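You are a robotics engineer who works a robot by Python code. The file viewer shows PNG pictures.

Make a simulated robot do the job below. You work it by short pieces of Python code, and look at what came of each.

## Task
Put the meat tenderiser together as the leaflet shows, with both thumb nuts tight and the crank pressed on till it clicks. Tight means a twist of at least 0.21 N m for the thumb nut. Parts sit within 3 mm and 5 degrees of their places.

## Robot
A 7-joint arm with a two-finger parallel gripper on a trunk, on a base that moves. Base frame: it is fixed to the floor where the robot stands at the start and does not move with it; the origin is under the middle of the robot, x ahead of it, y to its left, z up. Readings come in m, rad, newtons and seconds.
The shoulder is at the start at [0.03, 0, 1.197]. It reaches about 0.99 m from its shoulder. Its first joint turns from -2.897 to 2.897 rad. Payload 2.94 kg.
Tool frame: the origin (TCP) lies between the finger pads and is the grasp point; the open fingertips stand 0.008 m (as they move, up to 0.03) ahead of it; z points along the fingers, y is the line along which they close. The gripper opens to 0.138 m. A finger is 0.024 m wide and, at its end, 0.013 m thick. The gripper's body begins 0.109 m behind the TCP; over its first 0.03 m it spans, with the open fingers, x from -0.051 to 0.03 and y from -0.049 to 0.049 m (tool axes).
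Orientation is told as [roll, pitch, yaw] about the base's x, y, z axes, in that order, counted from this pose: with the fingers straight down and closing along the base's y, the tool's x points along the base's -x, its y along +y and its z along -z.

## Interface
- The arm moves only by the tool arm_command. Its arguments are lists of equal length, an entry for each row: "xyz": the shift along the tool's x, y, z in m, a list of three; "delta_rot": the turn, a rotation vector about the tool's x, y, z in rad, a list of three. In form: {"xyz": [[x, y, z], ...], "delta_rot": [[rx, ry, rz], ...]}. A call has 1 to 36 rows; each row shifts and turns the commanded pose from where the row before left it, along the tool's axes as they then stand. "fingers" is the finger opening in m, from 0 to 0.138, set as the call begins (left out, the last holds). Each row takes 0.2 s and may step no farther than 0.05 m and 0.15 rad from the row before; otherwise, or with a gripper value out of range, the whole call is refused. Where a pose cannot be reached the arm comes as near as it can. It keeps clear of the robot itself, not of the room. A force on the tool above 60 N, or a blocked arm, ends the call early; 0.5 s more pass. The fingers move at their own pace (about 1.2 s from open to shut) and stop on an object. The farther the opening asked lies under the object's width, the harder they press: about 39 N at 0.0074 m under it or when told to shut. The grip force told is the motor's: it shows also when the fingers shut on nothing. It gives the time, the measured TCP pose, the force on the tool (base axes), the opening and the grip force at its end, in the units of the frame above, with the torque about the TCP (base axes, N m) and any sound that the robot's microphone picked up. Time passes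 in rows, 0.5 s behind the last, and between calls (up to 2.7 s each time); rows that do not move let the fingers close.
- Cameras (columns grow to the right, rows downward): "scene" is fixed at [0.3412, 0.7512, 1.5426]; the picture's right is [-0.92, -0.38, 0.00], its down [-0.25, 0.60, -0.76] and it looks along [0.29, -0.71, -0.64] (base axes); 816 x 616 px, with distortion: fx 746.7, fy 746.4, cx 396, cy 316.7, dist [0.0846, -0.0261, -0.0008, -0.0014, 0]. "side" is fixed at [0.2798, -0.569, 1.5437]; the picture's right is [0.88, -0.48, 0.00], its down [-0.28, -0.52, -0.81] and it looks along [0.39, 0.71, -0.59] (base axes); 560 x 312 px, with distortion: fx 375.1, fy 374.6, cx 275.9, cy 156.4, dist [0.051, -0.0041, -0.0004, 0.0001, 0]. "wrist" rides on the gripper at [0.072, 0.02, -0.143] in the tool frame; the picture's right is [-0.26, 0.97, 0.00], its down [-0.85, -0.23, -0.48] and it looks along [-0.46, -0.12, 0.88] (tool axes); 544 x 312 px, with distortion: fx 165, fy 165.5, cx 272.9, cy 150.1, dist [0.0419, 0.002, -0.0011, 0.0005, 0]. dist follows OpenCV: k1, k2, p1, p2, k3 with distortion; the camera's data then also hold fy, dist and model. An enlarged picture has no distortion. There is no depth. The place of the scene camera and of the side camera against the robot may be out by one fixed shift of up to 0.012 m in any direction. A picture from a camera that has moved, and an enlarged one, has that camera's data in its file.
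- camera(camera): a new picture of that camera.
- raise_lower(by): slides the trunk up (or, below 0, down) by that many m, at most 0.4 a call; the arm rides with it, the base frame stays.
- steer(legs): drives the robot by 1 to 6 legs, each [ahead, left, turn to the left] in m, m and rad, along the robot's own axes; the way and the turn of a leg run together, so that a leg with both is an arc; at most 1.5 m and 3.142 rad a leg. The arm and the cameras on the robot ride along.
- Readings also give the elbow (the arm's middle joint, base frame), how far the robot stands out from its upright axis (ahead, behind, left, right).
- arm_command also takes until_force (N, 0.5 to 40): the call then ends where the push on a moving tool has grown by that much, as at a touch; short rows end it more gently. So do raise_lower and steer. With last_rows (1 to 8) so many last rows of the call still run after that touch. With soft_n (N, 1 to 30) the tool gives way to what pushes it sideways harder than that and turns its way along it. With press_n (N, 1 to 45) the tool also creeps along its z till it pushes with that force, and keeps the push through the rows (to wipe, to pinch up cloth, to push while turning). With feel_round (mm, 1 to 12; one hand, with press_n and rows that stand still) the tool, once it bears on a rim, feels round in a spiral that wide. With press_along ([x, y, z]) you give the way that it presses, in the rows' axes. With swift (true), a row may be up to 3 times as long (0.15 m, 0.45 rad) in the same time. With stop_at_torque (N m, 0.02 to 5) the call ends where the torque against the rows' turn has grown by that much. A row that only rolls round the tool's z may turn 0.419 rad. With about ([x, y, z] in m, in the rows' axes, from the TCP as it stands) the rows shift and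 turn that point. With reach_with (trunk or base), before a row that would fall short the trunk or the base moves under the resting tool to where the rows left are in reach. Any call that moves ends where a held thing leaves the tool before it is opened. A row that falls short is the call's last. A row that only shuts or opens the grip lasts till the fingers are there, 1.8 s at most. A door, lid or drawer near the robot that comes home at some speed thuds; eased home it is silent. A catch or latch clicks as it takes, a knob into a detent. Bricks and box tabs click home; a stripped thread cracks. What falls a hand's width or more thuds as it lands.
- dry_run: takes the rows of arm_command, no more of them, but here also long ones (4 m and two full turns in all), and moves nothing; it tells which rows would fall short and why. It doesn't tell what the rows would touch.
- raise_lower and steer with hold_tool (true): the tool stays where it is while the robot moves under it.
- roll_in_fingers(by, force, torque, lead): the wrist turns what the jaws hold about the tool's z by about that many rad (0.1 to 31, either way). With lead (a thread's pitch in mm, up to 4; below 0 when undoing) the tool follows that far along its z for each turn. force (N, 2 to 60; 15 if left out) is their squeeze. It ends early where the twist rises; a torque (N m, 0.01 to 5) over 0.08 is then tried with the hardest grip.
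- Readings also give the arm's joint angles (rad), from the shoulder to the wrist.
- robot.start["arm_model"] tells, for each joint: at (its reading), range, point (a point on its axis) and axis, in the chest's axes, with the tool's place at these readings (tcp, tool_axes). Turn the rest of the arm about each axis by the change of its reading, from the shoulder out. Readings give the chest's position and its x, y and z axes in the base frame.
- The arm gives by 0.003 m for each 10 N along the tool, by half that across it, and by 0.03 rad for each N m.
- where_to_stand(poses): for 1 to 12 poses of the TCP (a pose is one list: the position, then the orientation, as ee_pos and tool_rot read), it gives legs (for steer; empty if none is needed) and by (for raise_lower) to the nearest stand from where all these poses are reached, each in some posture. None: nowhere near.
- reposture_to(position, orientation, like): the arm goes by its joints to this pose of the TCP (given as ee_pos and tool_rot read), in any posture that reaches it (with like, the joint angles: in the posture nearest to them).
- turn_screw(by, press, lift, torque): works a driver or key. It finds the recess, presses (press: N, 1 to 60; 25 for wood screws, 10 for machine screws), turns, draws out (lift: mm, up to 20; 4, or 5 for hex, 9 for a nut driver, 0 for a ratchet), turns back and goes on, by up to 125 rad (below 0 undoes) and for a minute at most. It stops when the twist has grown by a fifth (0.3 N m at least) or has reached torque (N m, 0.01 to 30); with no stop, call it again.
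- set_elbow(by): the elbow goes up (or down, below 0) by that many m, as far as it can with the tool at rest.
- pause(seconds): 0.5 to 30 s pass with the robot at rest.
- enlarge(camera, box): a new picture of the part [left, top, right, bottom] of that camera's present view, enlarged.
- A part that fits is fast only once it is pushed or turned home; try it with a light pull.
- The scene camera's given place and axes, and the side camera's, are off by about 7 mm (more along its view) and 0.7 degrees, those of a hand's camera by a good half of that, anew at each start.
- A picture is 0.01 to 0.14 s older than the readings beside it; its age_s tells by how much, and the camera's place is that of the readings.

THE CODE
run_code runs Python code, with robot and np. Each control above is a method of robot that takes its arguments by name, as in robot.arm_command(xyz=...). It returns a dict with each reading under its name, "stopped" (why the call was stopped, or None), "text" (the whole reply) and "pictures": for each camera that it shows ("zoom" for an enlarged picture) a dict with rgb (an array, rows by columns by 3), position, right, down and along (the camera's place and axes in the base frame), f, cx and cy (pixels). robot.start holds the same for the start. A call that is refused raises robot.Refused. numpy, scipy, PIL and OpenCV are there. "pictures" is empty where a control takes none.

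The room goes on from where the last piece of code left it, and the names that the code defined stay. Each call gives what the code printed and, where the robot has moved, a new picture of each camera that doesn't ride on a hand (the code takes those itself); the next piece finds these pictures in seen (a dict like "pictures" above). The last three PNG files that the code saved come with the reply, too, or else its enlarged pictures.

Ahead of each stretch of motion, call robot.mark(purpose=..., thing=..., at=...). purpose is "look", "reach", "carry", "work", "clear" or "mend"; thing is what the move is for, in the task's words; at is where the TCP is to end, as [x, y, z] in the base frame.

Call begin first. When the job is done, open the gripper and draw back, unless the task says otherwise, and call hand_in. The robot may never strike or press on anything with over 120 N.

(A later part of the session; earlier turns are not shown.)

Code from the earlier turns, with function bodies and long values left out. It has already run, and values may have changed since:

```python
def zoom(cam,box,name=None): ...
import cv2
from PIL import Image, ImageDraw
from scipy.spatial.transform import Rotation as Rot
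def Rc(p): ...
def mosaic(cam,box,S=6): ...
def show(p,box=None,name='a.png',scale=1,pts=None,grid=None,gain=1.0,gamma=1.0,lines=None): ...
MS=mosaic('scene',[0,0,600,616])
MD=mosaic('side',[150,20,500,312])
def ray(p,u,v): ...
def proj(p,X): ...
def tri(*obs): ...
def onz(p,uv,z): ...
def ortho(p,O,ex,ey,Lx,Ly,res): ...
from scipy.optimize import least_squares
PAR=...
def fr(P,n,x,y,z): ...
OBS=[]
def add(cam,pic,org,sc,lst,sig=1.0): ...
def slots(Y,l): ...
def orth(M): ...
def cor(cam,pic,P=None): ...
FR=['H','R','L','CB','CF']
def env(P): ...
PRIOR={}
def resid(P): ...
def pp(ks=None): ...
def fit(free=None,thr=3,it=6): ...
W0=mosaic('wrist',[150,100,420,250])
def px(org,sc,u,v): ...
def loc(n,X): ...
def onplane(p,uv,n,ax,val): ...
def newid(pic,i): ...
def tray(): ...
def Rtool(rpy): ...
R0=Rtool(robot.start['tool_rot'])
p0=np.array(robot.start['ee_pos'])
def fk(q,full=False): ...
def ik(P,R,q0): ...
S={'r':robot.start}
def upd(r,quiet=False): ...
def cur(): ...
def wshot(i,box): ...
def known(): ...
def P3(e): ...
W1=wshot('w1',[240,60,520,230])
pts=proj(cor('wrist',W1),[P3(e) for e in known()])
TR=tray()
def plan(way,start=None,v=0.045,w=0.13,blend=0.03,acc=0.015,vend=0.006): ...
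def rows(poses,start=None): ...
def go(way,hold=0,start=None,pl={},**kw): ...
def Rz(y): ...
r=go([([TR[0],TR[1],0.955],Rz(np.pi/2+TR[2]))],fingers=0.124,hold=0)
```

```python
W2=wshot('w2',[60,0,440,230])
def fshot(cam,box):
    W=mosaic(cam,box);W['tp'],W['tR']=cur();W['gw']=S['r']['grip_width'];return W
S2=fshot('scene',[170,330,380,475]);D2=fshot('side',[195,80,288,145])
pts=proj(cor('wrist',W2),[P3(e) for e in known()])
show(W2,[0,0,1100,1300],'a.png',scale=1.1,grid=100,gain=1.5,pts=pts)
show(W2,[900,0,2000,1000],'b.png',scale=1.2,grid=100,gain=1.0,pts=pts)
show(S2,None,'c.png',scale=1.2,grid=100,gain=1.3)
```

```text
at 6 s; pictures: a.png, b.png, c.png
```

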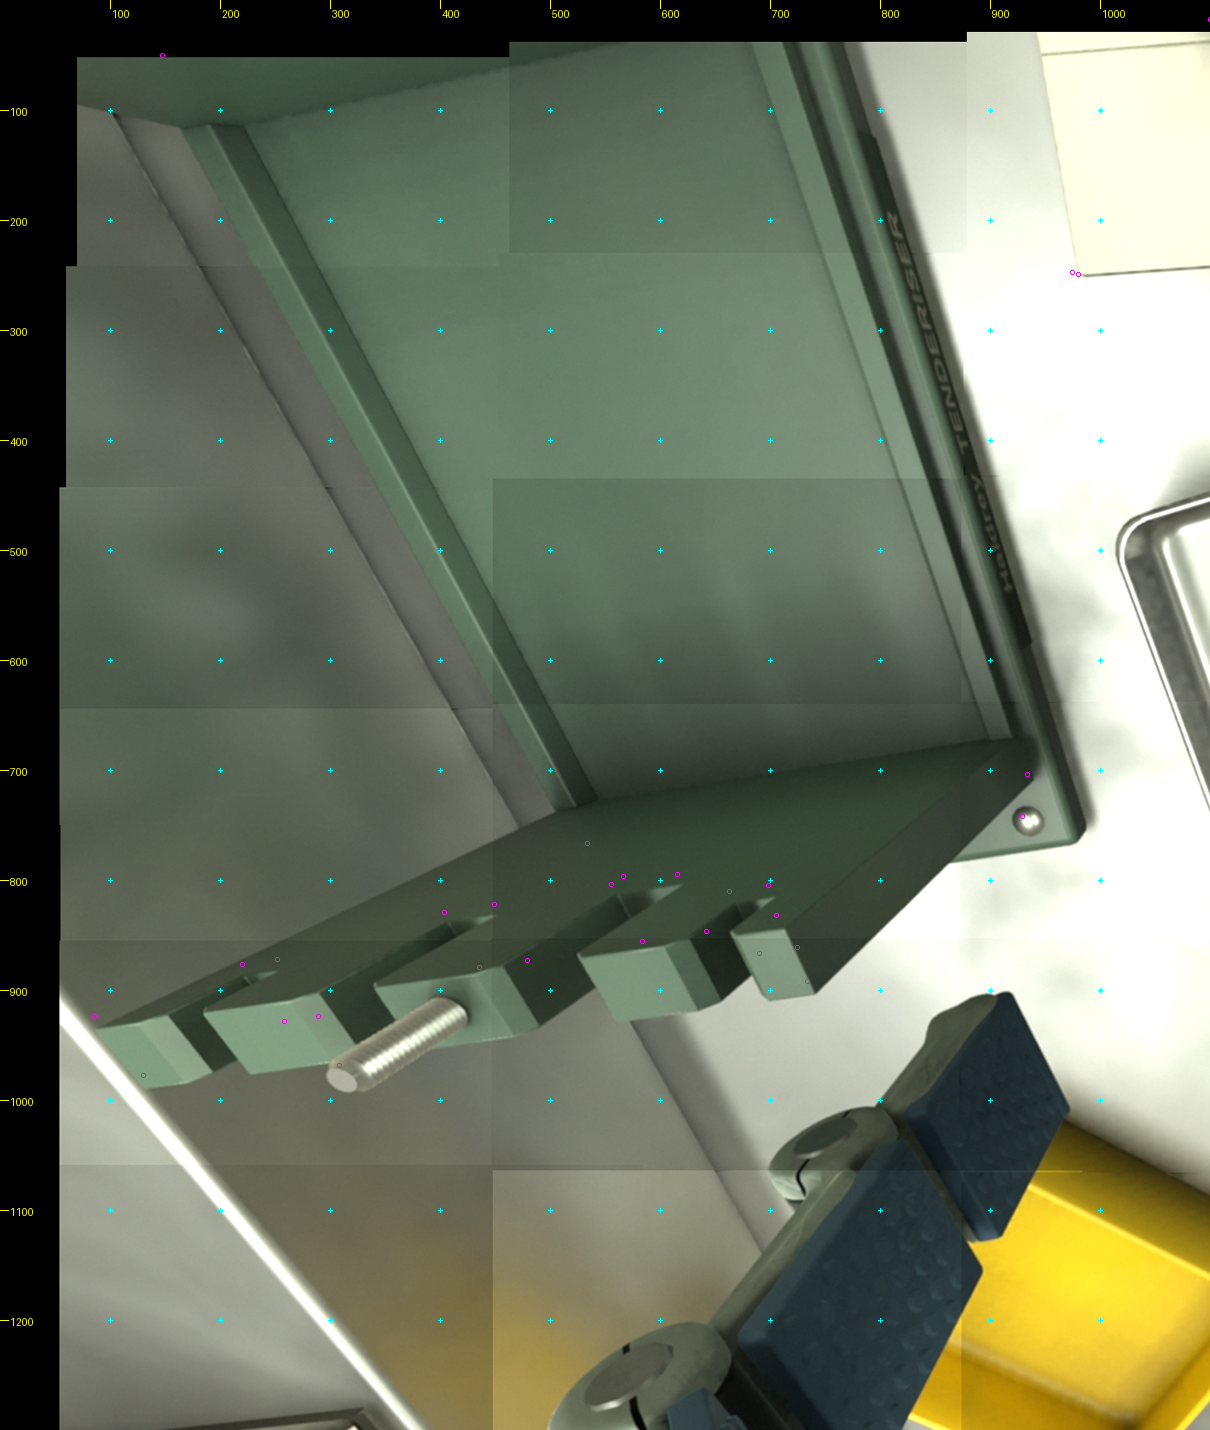

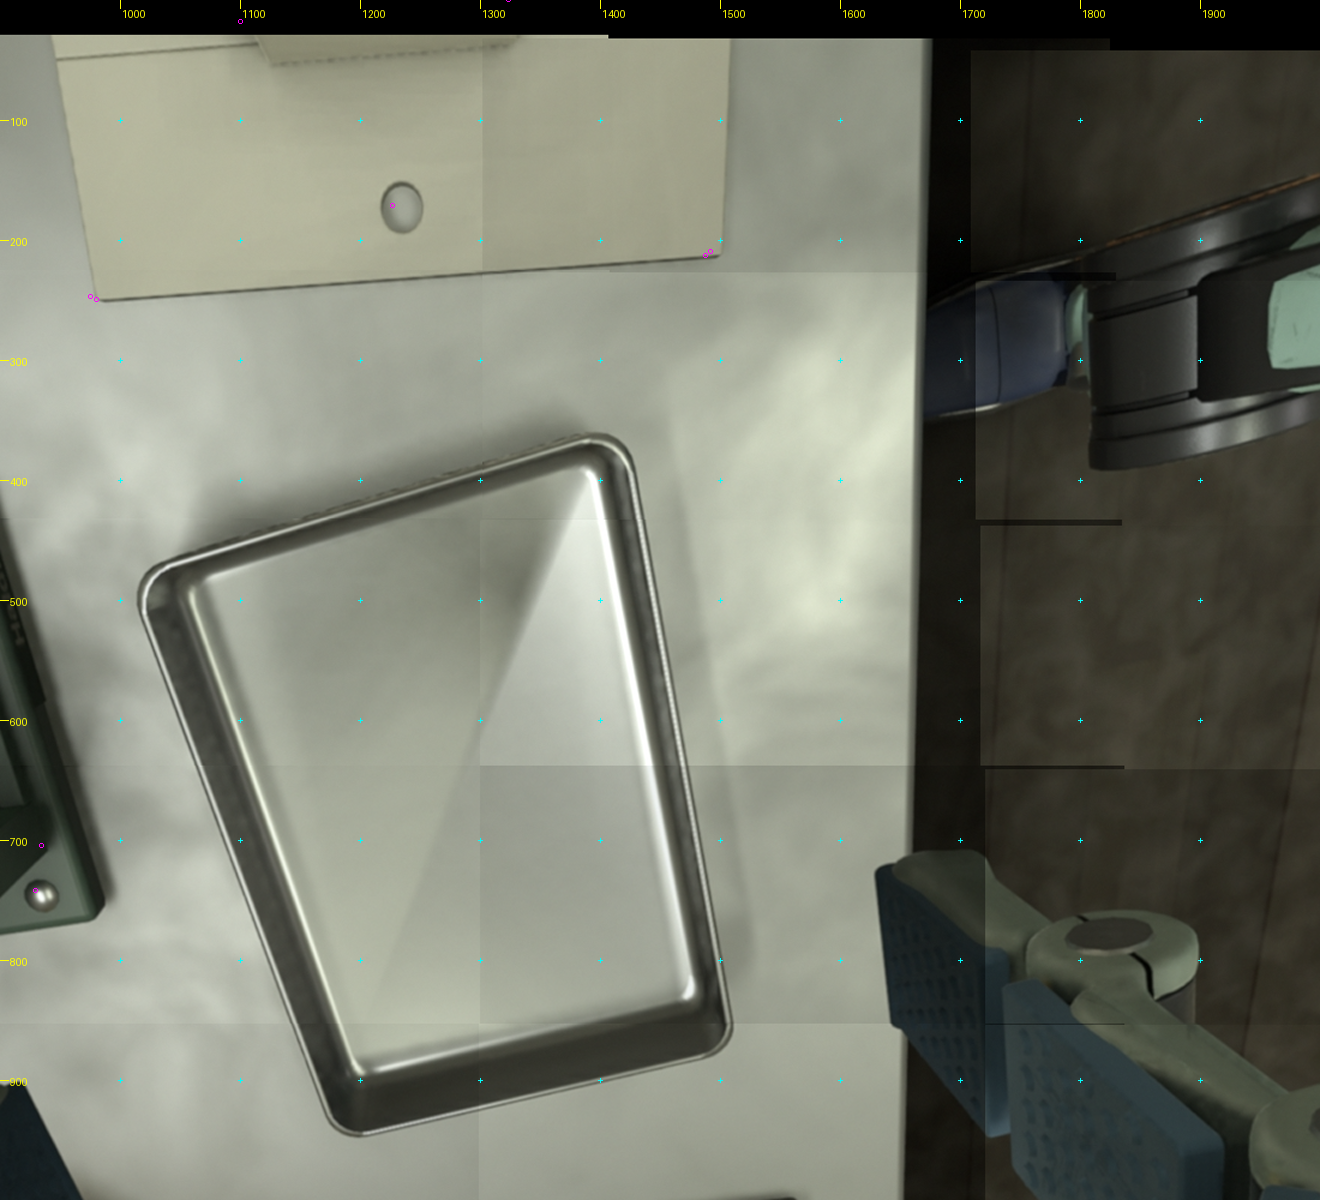

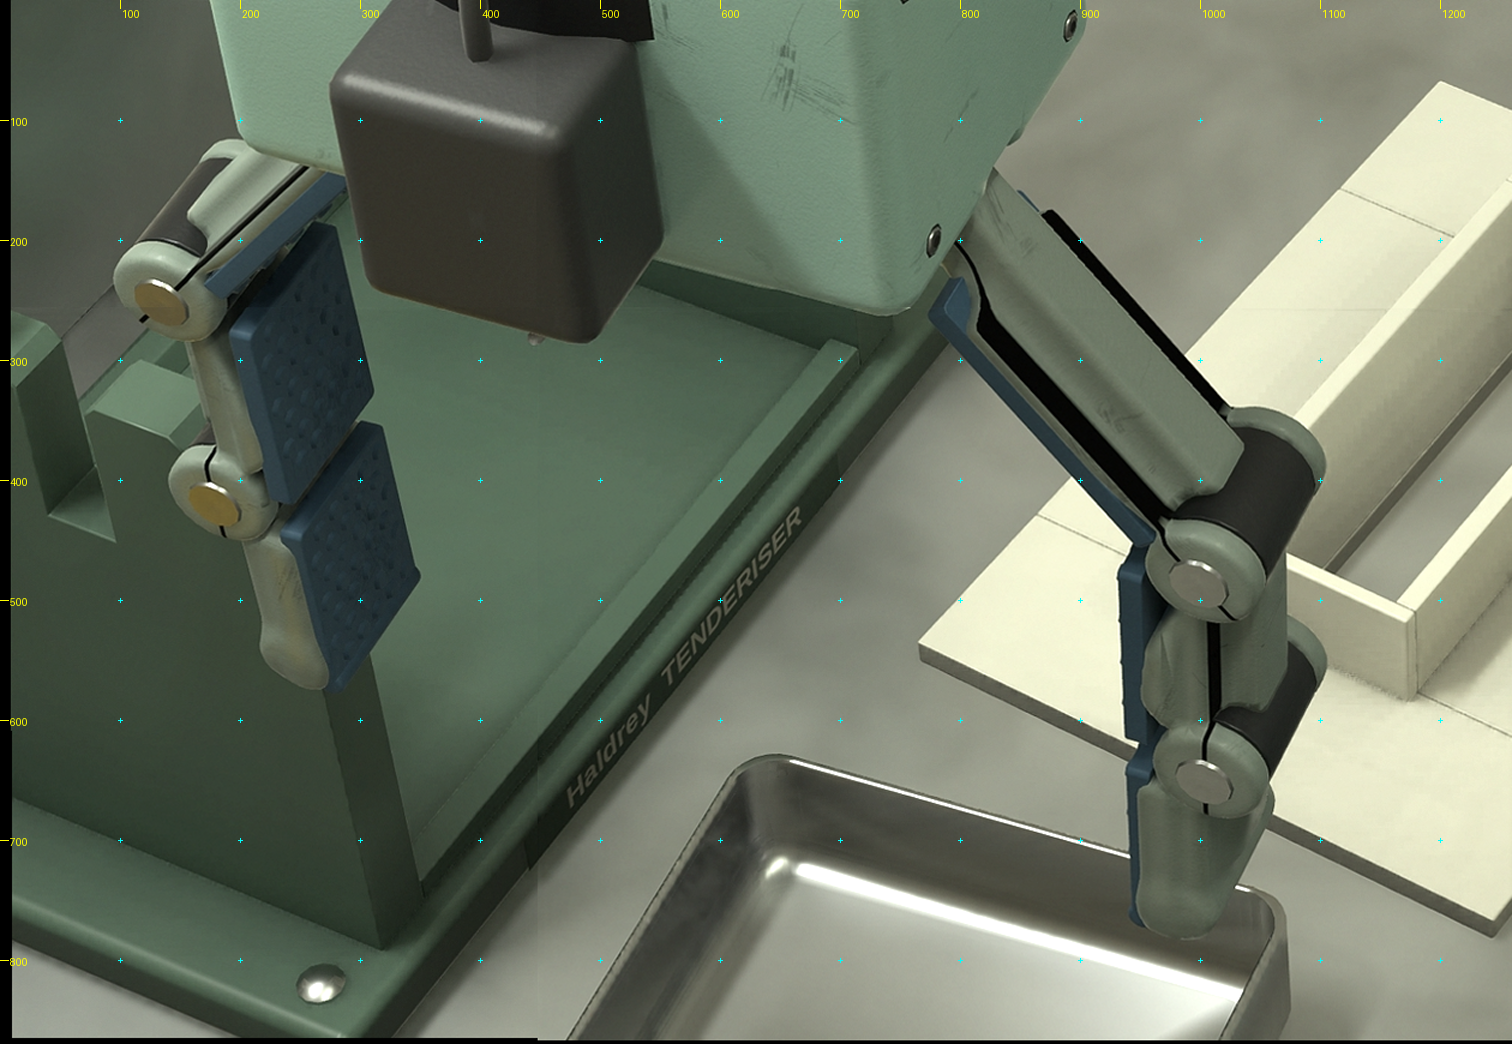

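```python
W0['tp'],W0['tR'],W0['gw']=p0,R0,0.138
for W in (W0,W1,W2):
    print(W['tR'].T@(W['position']-W['tp']),(orth(Rc(W))@W['tR']).ravel())
show(D2,None,'a.png',scale=2.4,grid=50,gain=1.5)
show(W2,[50,780,800,1030],'b.png',scale=2,grid=50,gain=1.8)
```

```text
[ 0.073   0.0179 -0.1425] [-0.2623  0.965  -0.0014 -0.8488 -0.2314 -0.4754 -0.4591 -0.1236  0.8797]
[ 0.0725  0.0194 -0.1419] [-0.2625  0.9649 -0.0017 -0.8492 -0.2318 -0.4745 -0.4582 -0.1231  0.8803]
[ 0.0717  0.0199 -0.143 ] [-0.2618  0.9651  0.0014 -0.8492 -0.2297 -0.4756 -0.4587 -0.1257  0.8797]
at 6 s; pictures: a.png, b.png
```

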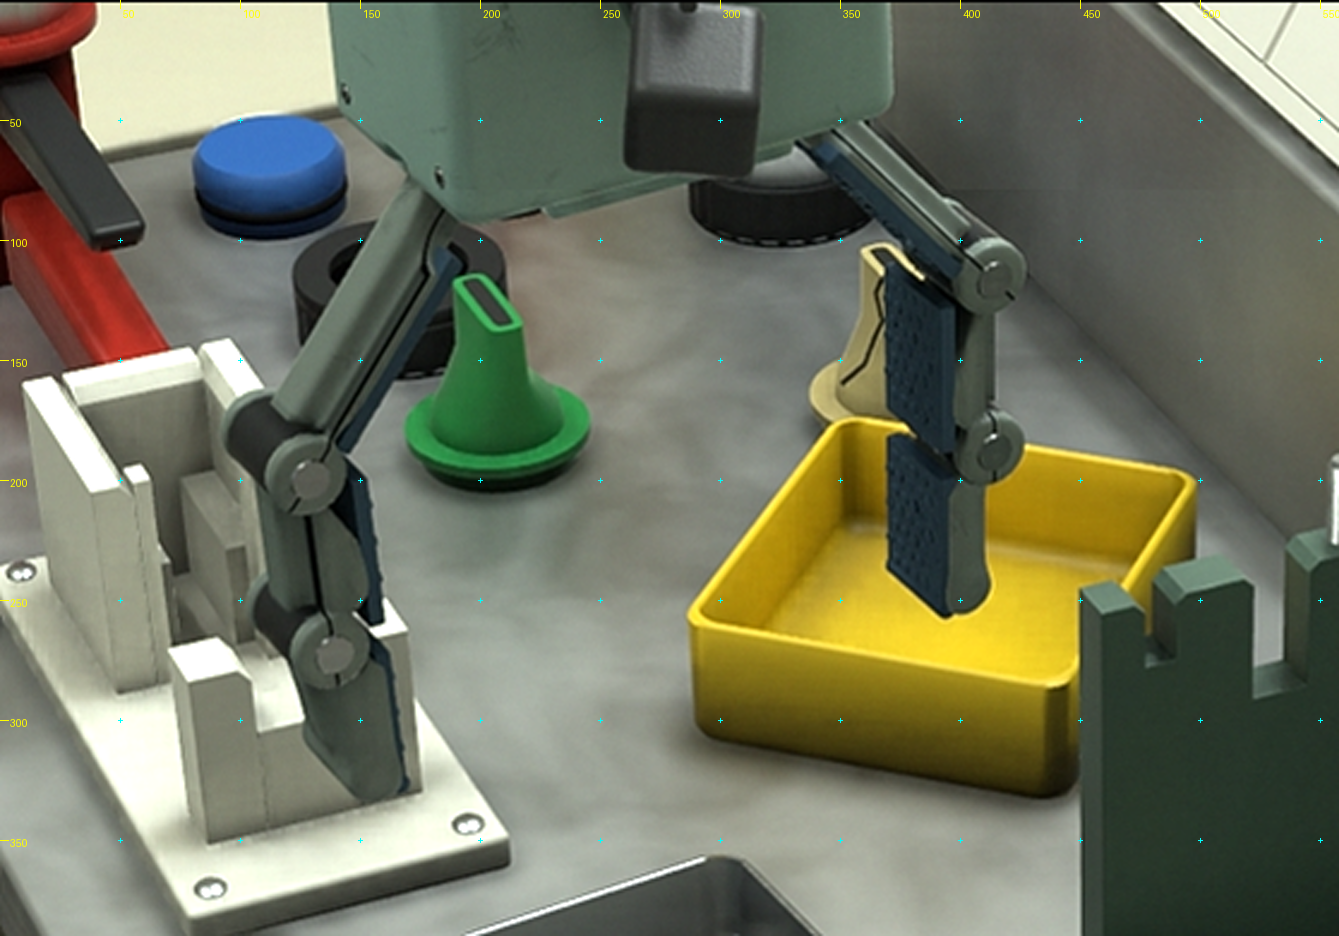

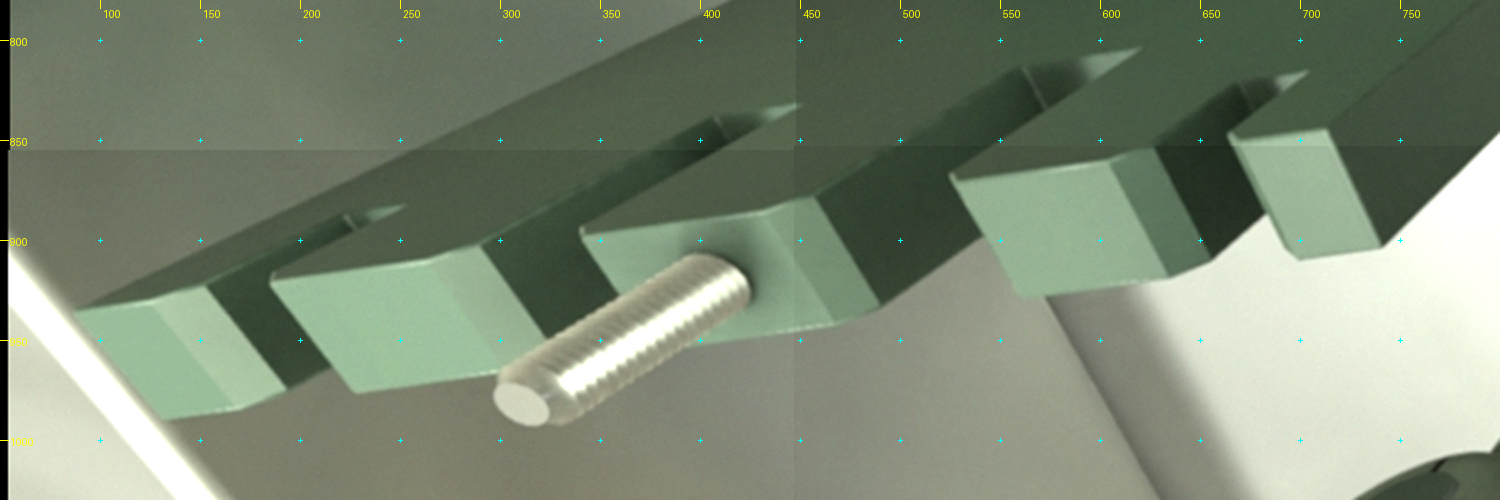

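```python
RM=orth(sum(orth(Rc(W))@W['tR'] for W in (W0,W1,W2)));PM=np.array([.072,.02,-.143])
ST={}
def station(i,tp=None,tR=None,gw=None):
    if tp is None: (tp,tR),gw=cur(),S['r']['grip_width']
    ST[i]=(tp,tR,gw)
    for k in ['px','py','pz']: PAR[i+k]=0.;PRIOR[i+k]=(0,0.0005)
    for k in ['rx','ry','rz']: PAR[i+k]=0.;PRIOR[i+k]=(0,0.0015)
for W in (W0,W1,W2): station(W['id'],W['tp'],W['tR'],W['gw'])
def tpose(i,P=None):
    P=P or PAR;tp,tR,gw=ST[i]
    return tp+np.array([P[i+'px'],P[i+'py'],P[i+'pz']]),cv2.Rodrigues(np.array([P[i+'rx'],P[i+'ry'],P[i+'rz']]))[0]@tR
def cor(cam,pic,P=None):
    P=P or PAR;q=dict(pic)
    if cam=='wrist':
        tp,tR=tpose(pic['id'],P);R0=RM@tR.T;pos=tp+tR@PM
    else: R0=orth(Rc(pic));pos=np.array(pic['position'])+np.array([P['shx'],P['shy'],P['shz']])
    R=cv2.Rodrigues(np.array([P[cam+'rx'],P[cam+'ry'],P[cam+'rz']]))[0]@R0
    q.update(position=pos+R0.T@np.array([P[cam+'px'],P[cam+'py'],P[cam+'pz']]),right=R[0],down=R[1],along=R[2]);return q
PAR.update(kx=.013,ky=.011,kd=.035,kz0=-.075,kL=.066,ky0=.025)
PRIOR.update(kL=(.066,.01),ky0=(.025,.01))
def kz(gw,P=None):
    P=P or PAR;return P['kz0']+np.sqrt(max(1e-6,P['kL']**2-(gw/2+P['ky']-P['ky0'])**2))
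def env(P):
    E=dict(P)
    for n in FR: E[n]=(lambda x,y,z,n=n:fr(P,n,x,y,z))
    E['V']=lambda x,y,z:np.array([x,y,z]);E['np']=np
    def T(i,x,y,z):
        tp,tR=tpose(i,P);return tp+tR@np.array([x,y,z])
    def K(i,sx,sy,mid):
        gw=ST[i][2];return T(i,sx*P['kx'],sy*(gw/2+P['ky']),kz(gw,P)-mid*P['kd'])
    E['T']=T;E['K']=K
    return E
def wshot(i,box):
    W=mosaic('wrist',box);W['id']=i
    if i not in ST: station(i)
    return W
OBS[:]=[o for o in OBS if not(o[1].get('id')=='w1' and o[5]=='R(-ra,-ryi,rh)')]
add('wrist',W2,(50,780),2,[('H(-a,yi,h)',(1327,129)),('H(-a,yo,h)',(1382,247)),('H(a,yi,h)',(78,311)),('H(a,yo,h)',(165,420)),('H(0,ys,zs)',(521,404))]+slots('yi',[(346,213),(406,204),(716,115),(800,103),(1023,66),(1141,47),(1241,82),(1310,70)]),1.0)
add('wrist',W2,(0,0),1.1,[('H(-sx,sy,sz)',(1028,821)),("K('w2',1,-1,0)",(826,1135)),("K('w2',1,-1,1)",(629,1373))],1.2)
add('wrist',W2,(900,0),1.2,[('L(0,ys,lt)',(402,207)),('L(la,lb,lt)',(97,300)),('L(-la,lb,lt)',(722,255)),("K('w2',1,1,0)",(1109,933))],1.2)
add('wrist',W1,(700,100),1.5,[("K('w1',1,1,0)",(197,486)),("K('w1',1,1,1)",(617,748))],1.5)
add('wrist',W0,(0,280),2,[("K('w0',1,-1,0)",(288,383))],1.5)
add('scene',S2,(0,0),1.2,[("K('w2',-1,-1,1)",(160,303)),("K('w2',-1,-1,0)",(213,506)),("K('w2',-1,1,1)",(1198,585)),("K('w2',-1,1,0)",(1204,782))],1.2)
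add('side',D2,(0,0),2.4,[("K('w2',1,1,1)",(311,481)),("K('w2',1,1,0)",(336,656)),("K('w2',1,-1,1)",(993,281)),("K('w2',1,-1,0)",(991,453))],0.7)
fit();pp([k for k in PAR if not k.startswith(('w0','w1','w2'))]);TR=tray()
```

```text
rms 0.760695079666613
scene  K('w2',-1,-1,1) [ 3.208  -0.0194]
scene  K('w2',-1,1,1) [-3.2687 -2.1923]
side  K('w2',1,-1,0) [3.1088 0.6862]
zt=823.5±2.7; Hx=794.1±0.5; Hy=218.5±0.5; Ht=-56.4±1.0; a=59.7±0.1; yi=69.1±0.1; yo=80.8±0.1; h=124.2±0.3; hb=12.0±0.3; xc=46.0±0.1; wc=3.4±0.1; zc=108.4±0.3; xr=17.0±0.1; wb=4.9±0.1; wy=6.5±0.1; zb=95.0±0.3; zy=93.5±0.3; zs=144.4±0.3; ys=74.9±0.1; sx=55.0±0.1; sy=91.0±0.2; sz=12.1±0.2; Rx=751.5±0.6; Ry=-94.3±0.5; Rt=-55.5±1.1; ra=89.8±0.1; ryi=71.0±0.1; ryo=80.9±0.1; rh=65.2±0.2; Lx=620.4±0.4; Ly=127.8±0.4; Lt=-153.7±1.1; la=59.7±0.1; lb=85.8±0.1; lt=4.6±0.2; ca=21.9±0.1; cb=52.1±0.1; ch=25.4±0.2; CBx=826.0±0.6; CBy=-98.5±0.5; CBt=-57.9±1.5; CFx=676.8±0.5; CFy=-90.1±0.4; CFt=-55.9±1.3; cw=2.7±0.1; cl=80.4±0.1; ctop=64.6±0.2; cbot=49.8±0.2; N1x=627.8±0.5; N1y=-16.0±0.4; N2x=566.3±0.4; N2y=-38.1±0.4; nh=39.7±0.3; scenepx=-1.6±2.7; scenepy=-0.8±2.8; scenepz=-0.9±3.0; scenerx=6.6±0.5; scenery=-8.6±1.0; scenerz=1.3±0.7; sidepx=-0.4±2.7; sidepy=3.1±2.8; sidepz=-6.2±3.0; siderx=7.6±0.7; sidery=-5.7±1.0; siderz=-2.9±0.8; wristpx=0.6±0.2; wristpy=-2.4±1.3; wristpz=-3.0±2.3; wristrx=-3.2±1.0; wristry=4.5±1.0; wristrz=0.4±0.7; shx=-1.1±2.6; shy=-4.6±2.8; shz=-0.0±3.3; kx=13.4±0.2; ky=14.1±0.1; kd=40.7±0.1; kz0=-78.8±6.4; kL=69.8±8.2; ky0=30.3±5.8
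tray [0.6446 0.315  0.0536 0.0495 0.0664 0.0255] 0.0007963730402225644
at 6 s; pictures: none, as the robot has not moved
```

```python
def ontool(p,uv,i,ax,val):
    tp,tR=tpose(i);o,d=ray(p,*uv);a=tR.T@(o-tp);b=tR.T@d
    return a+b*(val-a[ax])/b[ax]
c2=cor('scene',S2);d2=cor('side',D2);w2=cor('wrist',W2)
print('kz',[ (g,round(kz(g)*1000,1)) for g in (.138,.124,.1,.06,.04,.005)])
for uv in [(340,688),(316,688),(290,680),(265,658),(260,640),(263,620),(245,545),(298,533),(169,485)]:
    print(uv,ontool(c2,px((0,0),1.2,*uv),'w2',0,-.012)*1000)
print('pad corners scene',[ontool(c2,px((0,0),1.2,*uv),'w2',1,-.0625)*1000 for uv in [(344,685),(420,577),(381,426),(298,533)]])
print('pad corners side',[ontool(d2,px((0,0),2.4,*uv),'w2',1,-.0625)*1000 for uv in [(888,570),(942,615),(888,434),(946,476)]])
cW=cor('wrist',W0)
print('pad w0 -y',[ontool(cW,px((0,280),2,*uv),'w0',1,-.0695)*1000 for uv in [(660,99),(772,315),(630,567),(475,338)]])
print('pad w0 +y',[ontool(cW,px((1100,80),2,*uv),'w0',1,.0695)*1000 for uv in [(94,95),(113,365),(311,558),(303,250)]])
tp,tR=tpose('w2')
ims=[]
for c,sx,sy in [(c2,-1,-1),(c2,-1,1),(d2,1,-1),(w2,1,1)]:
    O=tp+tR@np.array([sx*.011,sy*.055,-.04]);im=ortho(c,O,sy*tR[:,1],tR[:,2],.035,.06,.0001)
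    im=np.clip(im*1.5,0,255).astype(np.uint8);im[::50,::5]=255;im[::5,::50]=255;ims.append(im)
Image.fromarray(np.hstack(ims)).save('a.png')
```

```text
kz [(0.138, np.float64(-33.1)), (0.124, np.float64(-26.1)), (0.1, np.float64(-17.7)), (0.06, np.float64(-10.4)), (0.04, np.float64(-9.1)), (0.005, np.float64(-10.4))]
(340, 688) [-12.     -62.1846   8.8569]
(316, 688) [-12.     -66.4014  10.4833]
(290, 680) [-12.     -70.6722  10.3654]
(265, 658) [-12.     -74.2015   6.8841]
(260, 640) [-12.     -74.3492   3.0098]
(263, 620) [-12.     -73.0097  -1.8317]
(245, 545) [-12.     -73.1392 -17.7604]
(298, 533) [-12.     -63.5636 -23.7715]
(169, 485) [-12.     -83.8632 -26.3914]
pad corners scene [array([-10.5624, -62.5   ,   9.8755]), array([ 12.124 , -62.5   ,  10.1535]), array([ 10.1016, -62.5   , -24.2479]), array([-13.3439, -62.5   , -25.5349])]
pad corners side [array([-11.2611, -62.5   ,  10.1544]), array([ 12.1486, -62.5   ,   9.451 ]), array([ -8.8274, -62.5   , -24.4942]), array([ 15.8705, -62.5   , -26.2788])]
pad w0 -y [array([ 11.8169, -69.5   ,   3.702 ]), array([-11.4013, -69.5   ,   3.0721]), array([-10.7104, -69.5   , -30.2816]), array([ 12.4149, -69.5   , -31.252 ])]
pad w0 +y [array([11.2566, 69.5   ,  4.3989]), array([-13.3465,  69.5   ,   5.1556]), array([ -9.7659,  69.5   , -31.3566]), array([ 13.3353,  69.5   , -31.5976])]
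at 6 s; pictures: a.png
```

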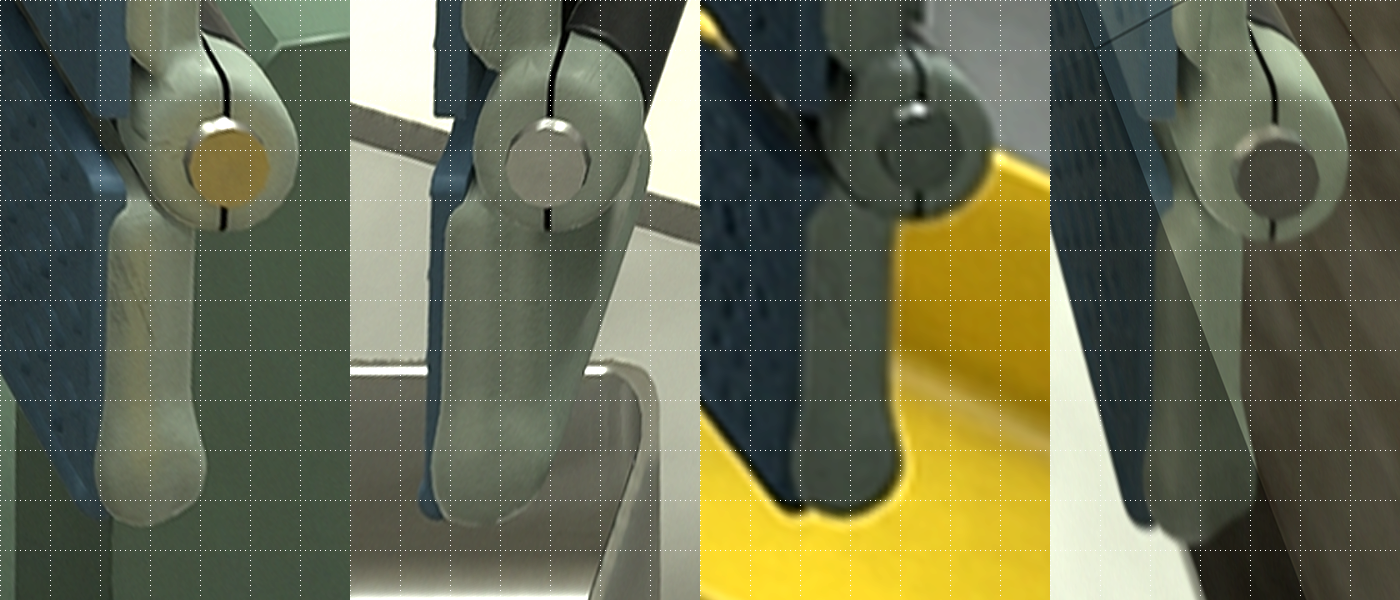

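```python
def tray():
    cS=cor('scene',MS);cD=cor('side',MD);w2=cor('wrist',W2)
    E={'right':([(380,611),(762,721)],[(325,466),(690,332)],[(175,559),(585,435)]),'left':([(50,1151),(475,1287)],[(66,148),(393,41)],[(375,1135),(705,1059)]),'back':([(324,630),(36,1099)],[(438,48),(698,309)],[(141,615),(326,1113)]),'front':([(787,766),(537,1263)],[(47,186),(292,459)],[(636,475),(732,1010)])}
    def f(x):
        cx,cy,t,a,b,h=x;out=[]
        for k,(s,d,w) in E.items():
            for c,org,sc,L in[(cS,(1300,2000),1,s),(cD,(400,700),2.4,d),(w2,(900,0),1.2,w)]:
                for uv in L:
                    X=onz(c,px(org,sc,*uv),PAR['zt']+h)-[cx,cy,0]
                    u=np.cos(t)*X[0]+np.sin(t)*X[1];v=-np.sin(t)*X[0]+np.cos(t)*X[1]
                    out.append({'right':v+b,'left':v-b,'back':u-a,'front':u+a}[k])
        return np.array(out)
    s=least_squares(f,[.63,.32,0,.05,.065,.025]);print('tray',s.x,s.fun*1000);return s.x
TR=tray()
def tip(gw): return kz(gw)+0.0367
print(tip(.098),tip(.124))
```

```text
tray [0.6445 0.3149 0.0533 0.0498 0.0668 0.0256] [ 0.0238  0.5477  0.2192  0.3586 -0.7021 -0.4472  0.0079 -0.0565  0.1124 -0.2524  0.0109  0.1777  0.2637  0.336  -0.0952 -0.3447 -0.0902 -0.0696
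 -0.3242  0.2203 -0.8374  0.7286  0.1509  0.0617]
0.01950463348179595 0.01058520316911895
at 6 s; pictures: none, as the robot has not moved
```

```python
def rpy(R): return Rot.from_matrix(R@np.diag([-1.,1,-1])).as_euler('xyz')
for i in ST: print(i,tpose(i)[0],rpy(tpose(i)[1]))
zg=PAR['zt']+0.009+tip(.098)
G=np.array([TR[0],TR[1],zg]);RG=Rz(np.pi/2+TR[2])
robot.mark(purpose='reach',thing='tray',at=G.tolist())
r=go([(G,RG)],start=tpose('w2'),pl=dict(v=0.03))
def grip(w,n=1): return upd(robot.arm_command(xyz=[[0,0,0]]*n,delta_rot=[[0,0,0]]*n,fingers=w))
if not r['stopped']: r=grip(0.094)
```

```text
w0 [ 0.2787 -0.2187  1.1713] [-0.001   0.0002  0.0003]
w1 [ 0.4762 -0.0788  1.1705] [-0.0002 -0.0005  0.002 ]
w2 [0.6465 0.3184 0.9551] [-0.0052  0.0013  1.6247]
t: 7.4 | ee_pos: [0.6451, 0.3145, 0.8526] | tool_rot: [0.006, 0.0, 1.625] | wrist_force: [-0.4, 0.3, -0.4] | wrist_torque: [0.01, 0.0, -0.02] | grip_width: 0.1241 | finger_force: 0.0 | joint angles: [-0.574, 0.792, -0.223, 1.939, 0.377, 0.456, -1.55] | joints allow a turn about the tool's z of: [5.236, -2.618] | chest position: [0.1987, 0.141, 1.1956]
  rows 6 err mm [ 0.5637 -0.399   0.5803] stopped None
t: 8.7 | ee_pos: [0.645, 0.3144, 0.853] | tool_rot: [0.006, -0.002, 1.625] | wrist_force: [-1.0, -0.7, 0.3] | mean force: [0.23, -0.03, 0.17] | wrist_torque: [0.1, -0.11, 0.04] | grip_width: 0.1 | finger_force: 23.3 | joint angles: [-0.574, 0.791, -0.223, 1.941, 0.377, 0.456, -1.55] | joints allow a turn about the tool's z of: [5.236, -2.618] | chest position: [0.1986, 0.141, 1.1956]
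at 9 s; pictures: scene, side
```

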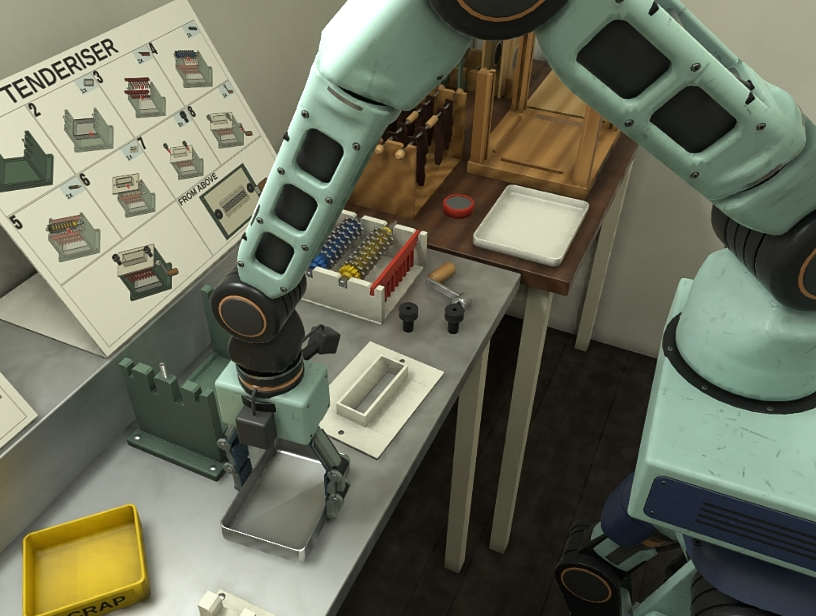

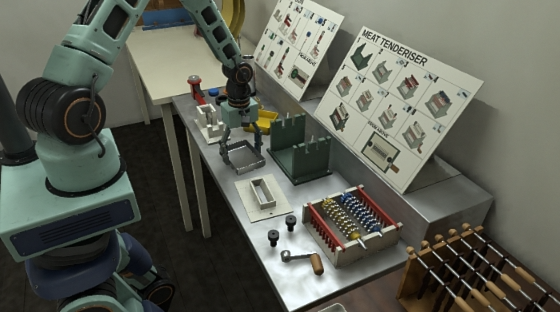

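```python
station('w3');S3=fshot('scene',[205,430,370,565])
Hf=lambda x,y,z:fr(PAR,'H',x,y,z)
RH=lambda:Rz(np.pi/2+PAR['Ht'])
p,R=cur();dz=p[2]-PAR['zt'];print('dz',dz)
robot.mark(purpose='carry',thing='tray',at=Hf(0,0,dz+.012).tolist())
r=go([(p+[0.005,-0.01,0.175],None),(Hf(0,0,dz+0.175),RH()),(Hf(0,0,dz+0.135),RH())],pl=dict(blend=[0.06,0.025],v=0.04))
W4=wshot('w4',[130,20,420,250])
pts=proj(cor('wrist',W4),[P3(e) for e in known() if e[0]=='H']+[P3("K('w4',1,%d,%d)"%(a,b)) for a in(1,-1) for b in (0,1)])
show(W4,None,'a.png',scale=0.9,grid=100,gain=1.3,pts=pts)
show(S3,None,'b.png',scale=1.2,grid=100,gain=1.3,pts=proj(cor('scene',S3),[P3("K('w3',-1,%d,%d)"%(a,b)) for a in(1,-1) for b in (0,1)]))
```

```text
dz 0.02948488748340905
t: 11.6 | ee_pos: [0.7936, 0.2188, 0.986] | tool_rot: [-0.002, 0.002, 1.512] | wrist_force: [0.1, -0.2, -0.8] | wrist_torque: [-0.04, 0.04, -0.03] | grip_width: 0.1 | finger_force: 23.6 | joint angles: [-0.382, 0.775, -0.375, 1.466, 0.316, 0.96, -1.588] | joints allow a turn about the tool's z of: [5.061, -2.269] | chest position: [0.1987, 0.141, 1.196]
  rows 12 err mm [-0.5069  0.2552 -2.    ] stopped None
at 12 s; pictures: scene, side, a.png, b.png
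```

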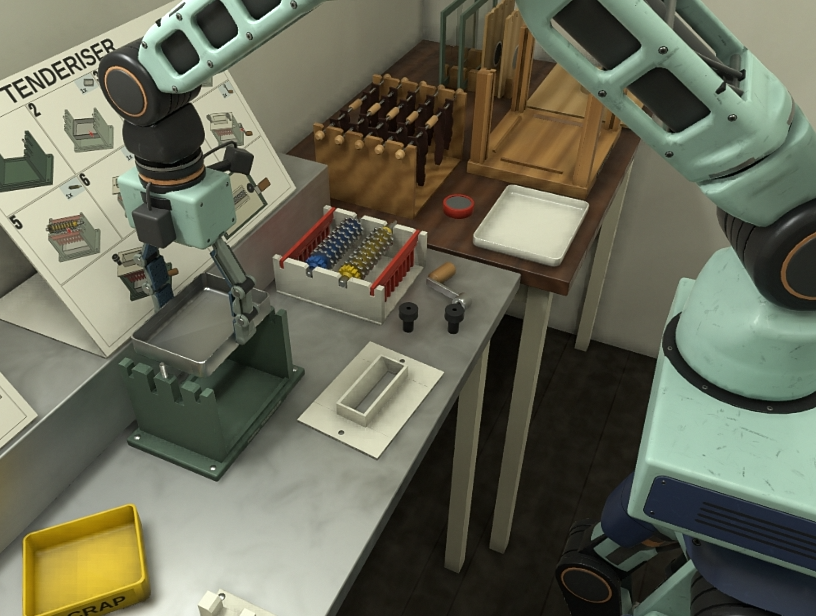

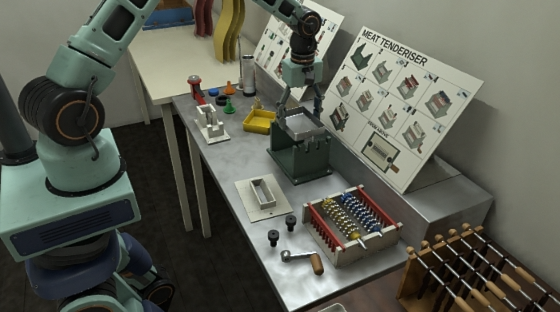

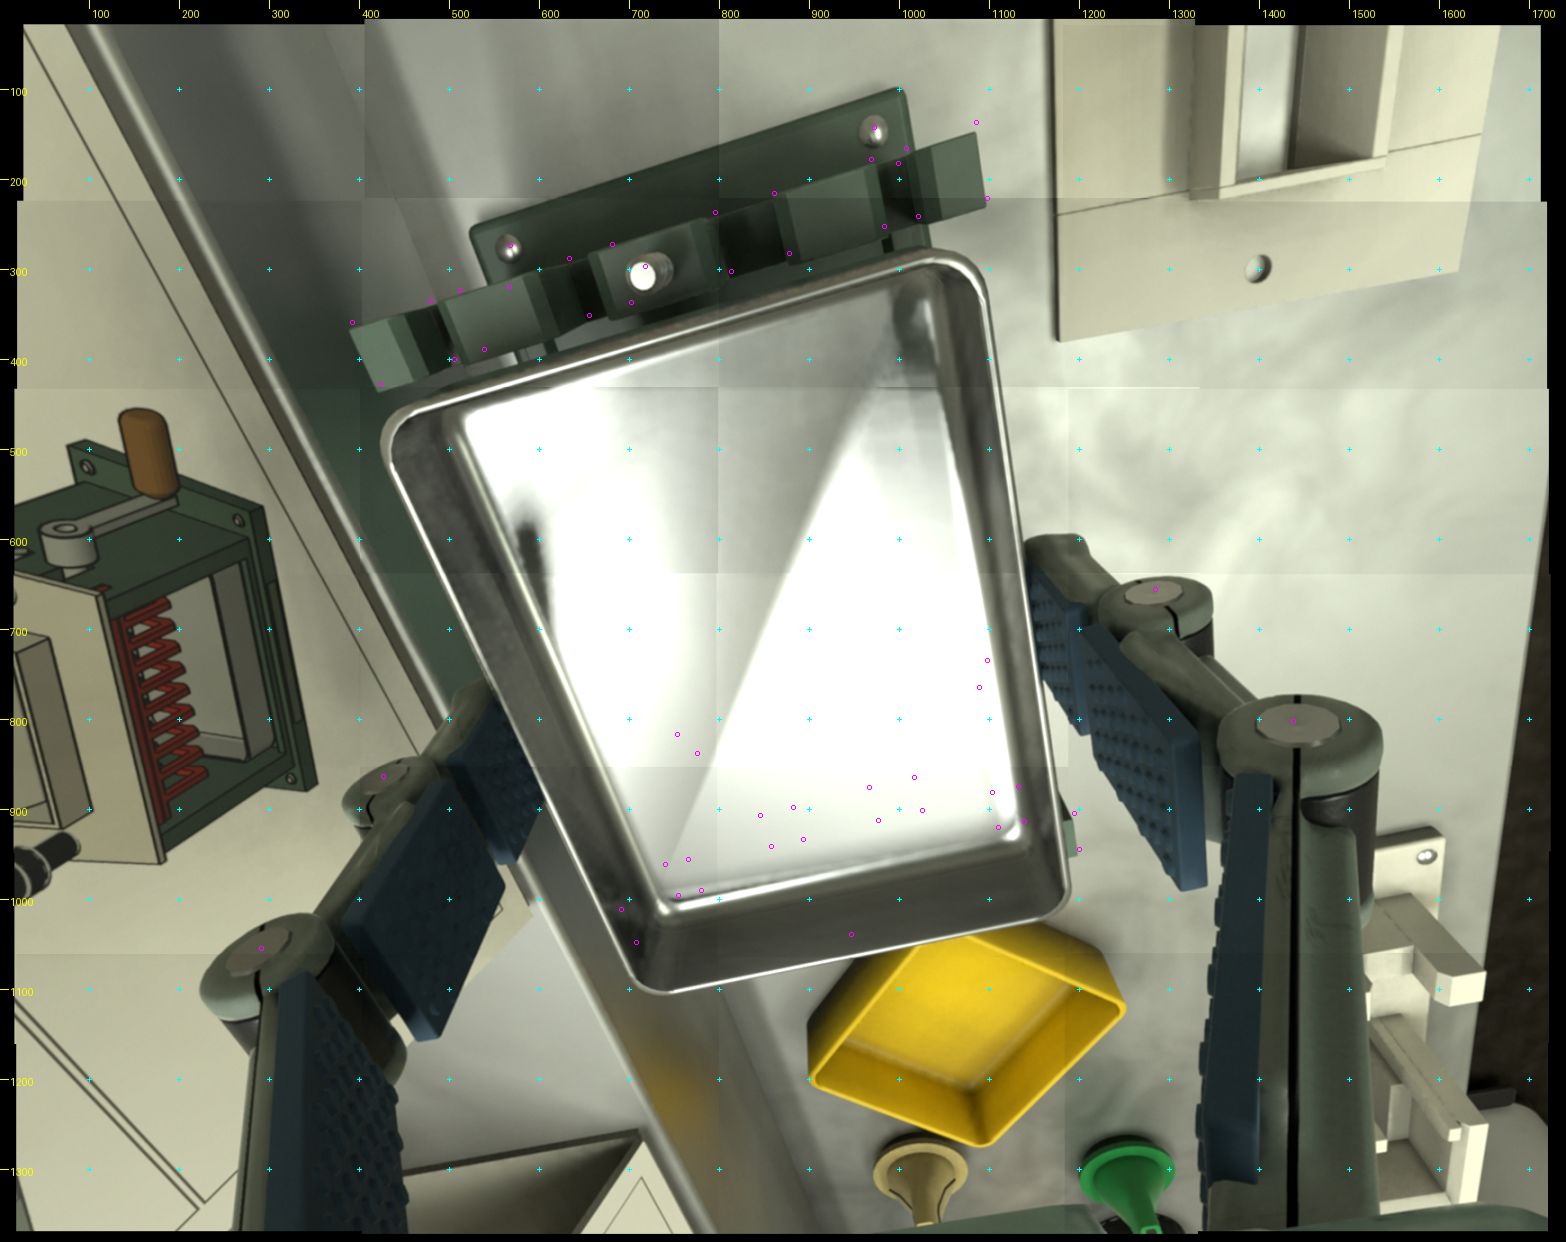

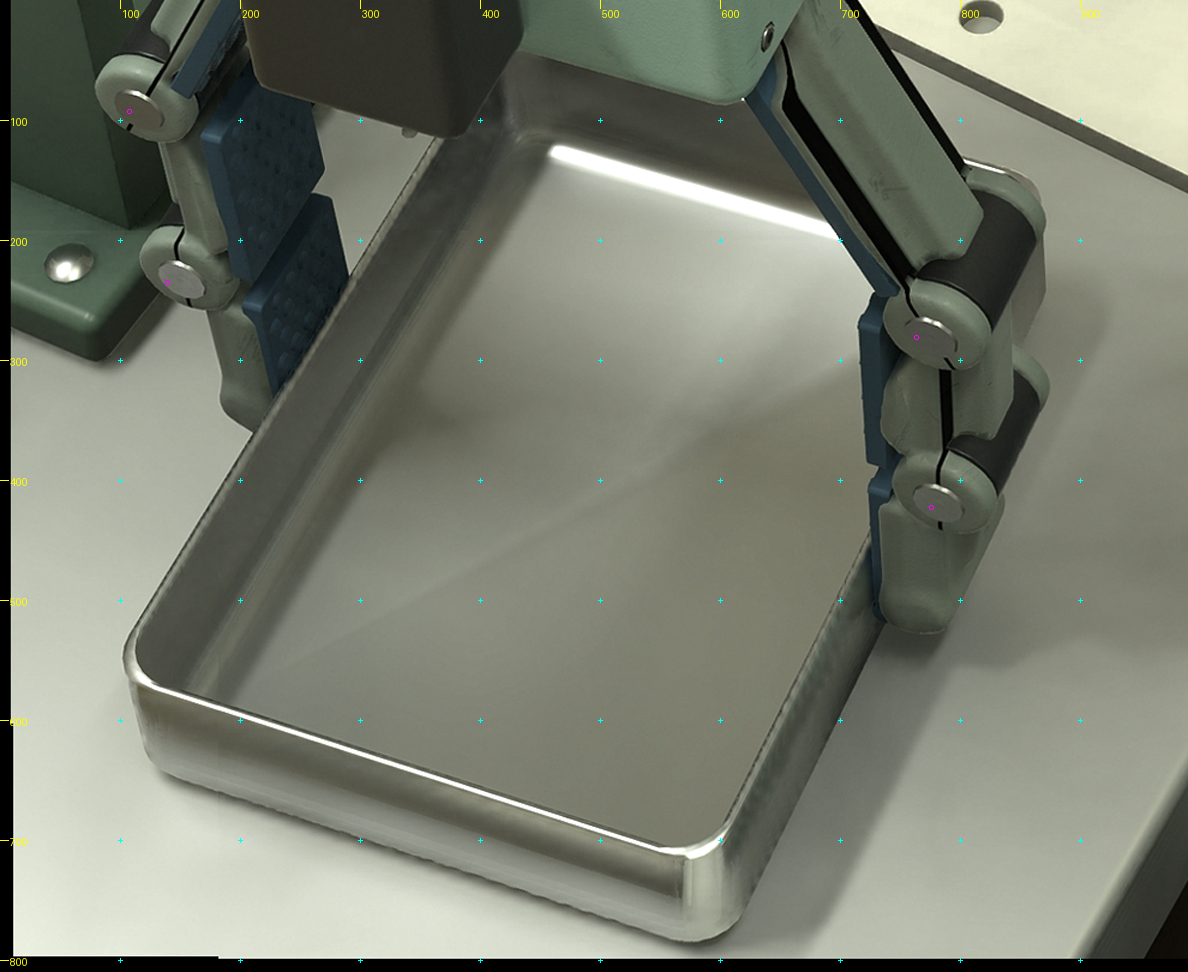

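```python
def station(i,tp=None,tR=None,gw=None):
    if tp is None: (tp,tR),gw=cur(),S['r']['grip_width']
    ST[i]=(tp,tR,gw)
    for k in ['px','py','pz']: PAR[i+k]=0.;PRIOR[i+k]=(0,0.001)
    for k in ['rx','ry','rz']: PAR[i+k]=0.;PRIOR[i+k]=(0,0.0025)
for i in list(ST): station(i,*ST[i])
def caps(i,sx,l): return [("K('%s',%d,%d,%d)"%(i,sx,a,b),uv) for (a,b),uv in zip([(-1,1),(-1,0),(1,1),(1,0)],l) if uv is not None]
add('wrist',W4,(0,0),0.9,[('H(-a,-yo,h)',(975,131)),('H(-a,-yi,h)',(986,207)),('H(a,-yo,h)',(349,330)),('H(a,-yi,h)',(379,392)),('H(0,-ys,zs)',(643,276)),('H(-sx,-sy,sz)',(874,131)),('H(sx,-sy,sz)',(508,248)),('L(0,ys,lt)',(1259,269)),('L(la,lb,lt)',(1061,342)),('L(-la,lb,lt)',(1458,271)),('H(-a,yo,h)',(1077,855))]+caps('w4',1,[(259,950),(384,777),(1298,722),(1154,592)]),1.2)
add('scene',S3,(0,0),1.2,caps('w3',-1,[(139,110),(181,280),(930,338),(937,503)]),1.5)
S4=fshot('scene',[120,255,280,395])
fit();pp(['zt','Hx','Hy','Ht','Rx','Ry','Rt','a','h']+[k for k in PAR if k[0] in 'wk' ]);TR=tray()
w4=cor('wrist',W4);tp,tR=tpose('w4');print('tool in H',loc('H',tp),rpy(tR)-[0,0,np.pi/2+PAR['Ht']])
p3,R3=tpose('w3');tin=R3.T@(np.array([TR[0],TR[1],PAR['zt']+TR[5]])-p3);print('tray rim centre in tool',tin)
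zr=(tp+tR@tin)[2]
for uv in [(415,408),(920,257),(690,991),(1045,920),(391,470),(632,975),(989,310),(1071,880)]: print(loc('H',onz(w4,px((0,0),.9,*uv),zr))*1000)
show(S4,None,'b.png',scale=1.2,grid=100,gain=1.3,pts=proj(cor('scene',S4),[P3("K('w4',-1,%d,%d)"%(a,b)) for a in(1,-1) for b in (0,1)]+[P3(e) for e in known() if e[0]=='H']))
```

```text
rms 0.7723437712549224
scene  K('w2',-1,-1,1) [ 3.8303 -0.2514]
scene  K('w2',-1,1,1) [-3.249 -1.635]
zt=823.4±2.7; Hx=794.6±0.6; Hy=219.3±0.6; Ht=-55.9±1.1; Rx=752.1±0.6; Ry=-93.8±0.6; Rt=-55.0±1.2; a=59.8±0.1; h=124.3±0.3; wc=3.4±0.1; wb=4.9±0.1; wy=6.5±0.1; wristpx=0.2±0.2; wristpy=-2.5±1.3; wristpz=-3.0±2.3; wristrx=-3.5±1.2; wristry=3.2±1.1; wristrz=1.1±0.6; w0px=1.3±0.7; w0py=-0.3±0.8; w0pz=0.4±0.7; w0rx=-0.2±1.4; w0ry=0.3±1.4; w0rz=-1.0±1.2; w1px=0.1±0.6; w1py=0.2±0.7; w1pz=0.0±0.6; w1rx=0.6±1.3; w1ry=-1.6±1.6; w1rz=-1.5±1.2; w2px=-0.2±0.5; w2py=1.1±0.6; w2pz=0.3±0.5; w2rx=1.9±1.5; w2ry=-2.1±0.9; w2rz=-0.6±1.2; kx=13.6±0.2; ky=14.0±0.1; kd=40.7±0.1; kz0=-75.6±4.7; kL=65.0±4.8; ky0=34.1±3.0; w3px=-0.8±0.6; w3py=-0.5±0.7; w3pz=-0.4±0.8; w3rx=-0.6±2.4; w3ry=-1.1±2.1; w3rz=0.1±1.9; w4px=-0.4±0.6; w4py=-0.3±0.6; w4pz=-0.4±0.6; w4rx=3.0±1.6; w4ry=-1.2±1.3; w4rz=0.4±1.3
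tray [0.6449 0.3157 0.0539 0.0498 0.0669 0.0256] [ 0.0384  0.5726  0.2093  0.3513 -0.6985 -0.4731 -0.007  -0.0604  0.0974 -0.2632  0.0491  0.1841  0.261   0.3577 -0.0672 -0.3442 -0.1072 -0.1002
 -0.3186  0.2492 -0.8103  0.7326  0.1452  0.002 ]
tool in H [-0.0014 -0.0009  0.1622] [-0.0031 -0.0011 -0.0024]
tray rim centre in tool [-0.0018 -0.0008  0.0035]
[ 39.6038 -66.6772 158.7049]
[-42.4541 -66.5796 158.7049]
[ 36.4611  67.1668 158.7049]
[-44.2329  66.998  158.7049]
[ 47.8798 -58.6858 158.7049]
[ 47.5852  59.0354 158.7049]
[-51.1993 -56.6972 158.7049]
[-50.8805  57.3959 158.7049]
at 12 s; pictures: b.png
```

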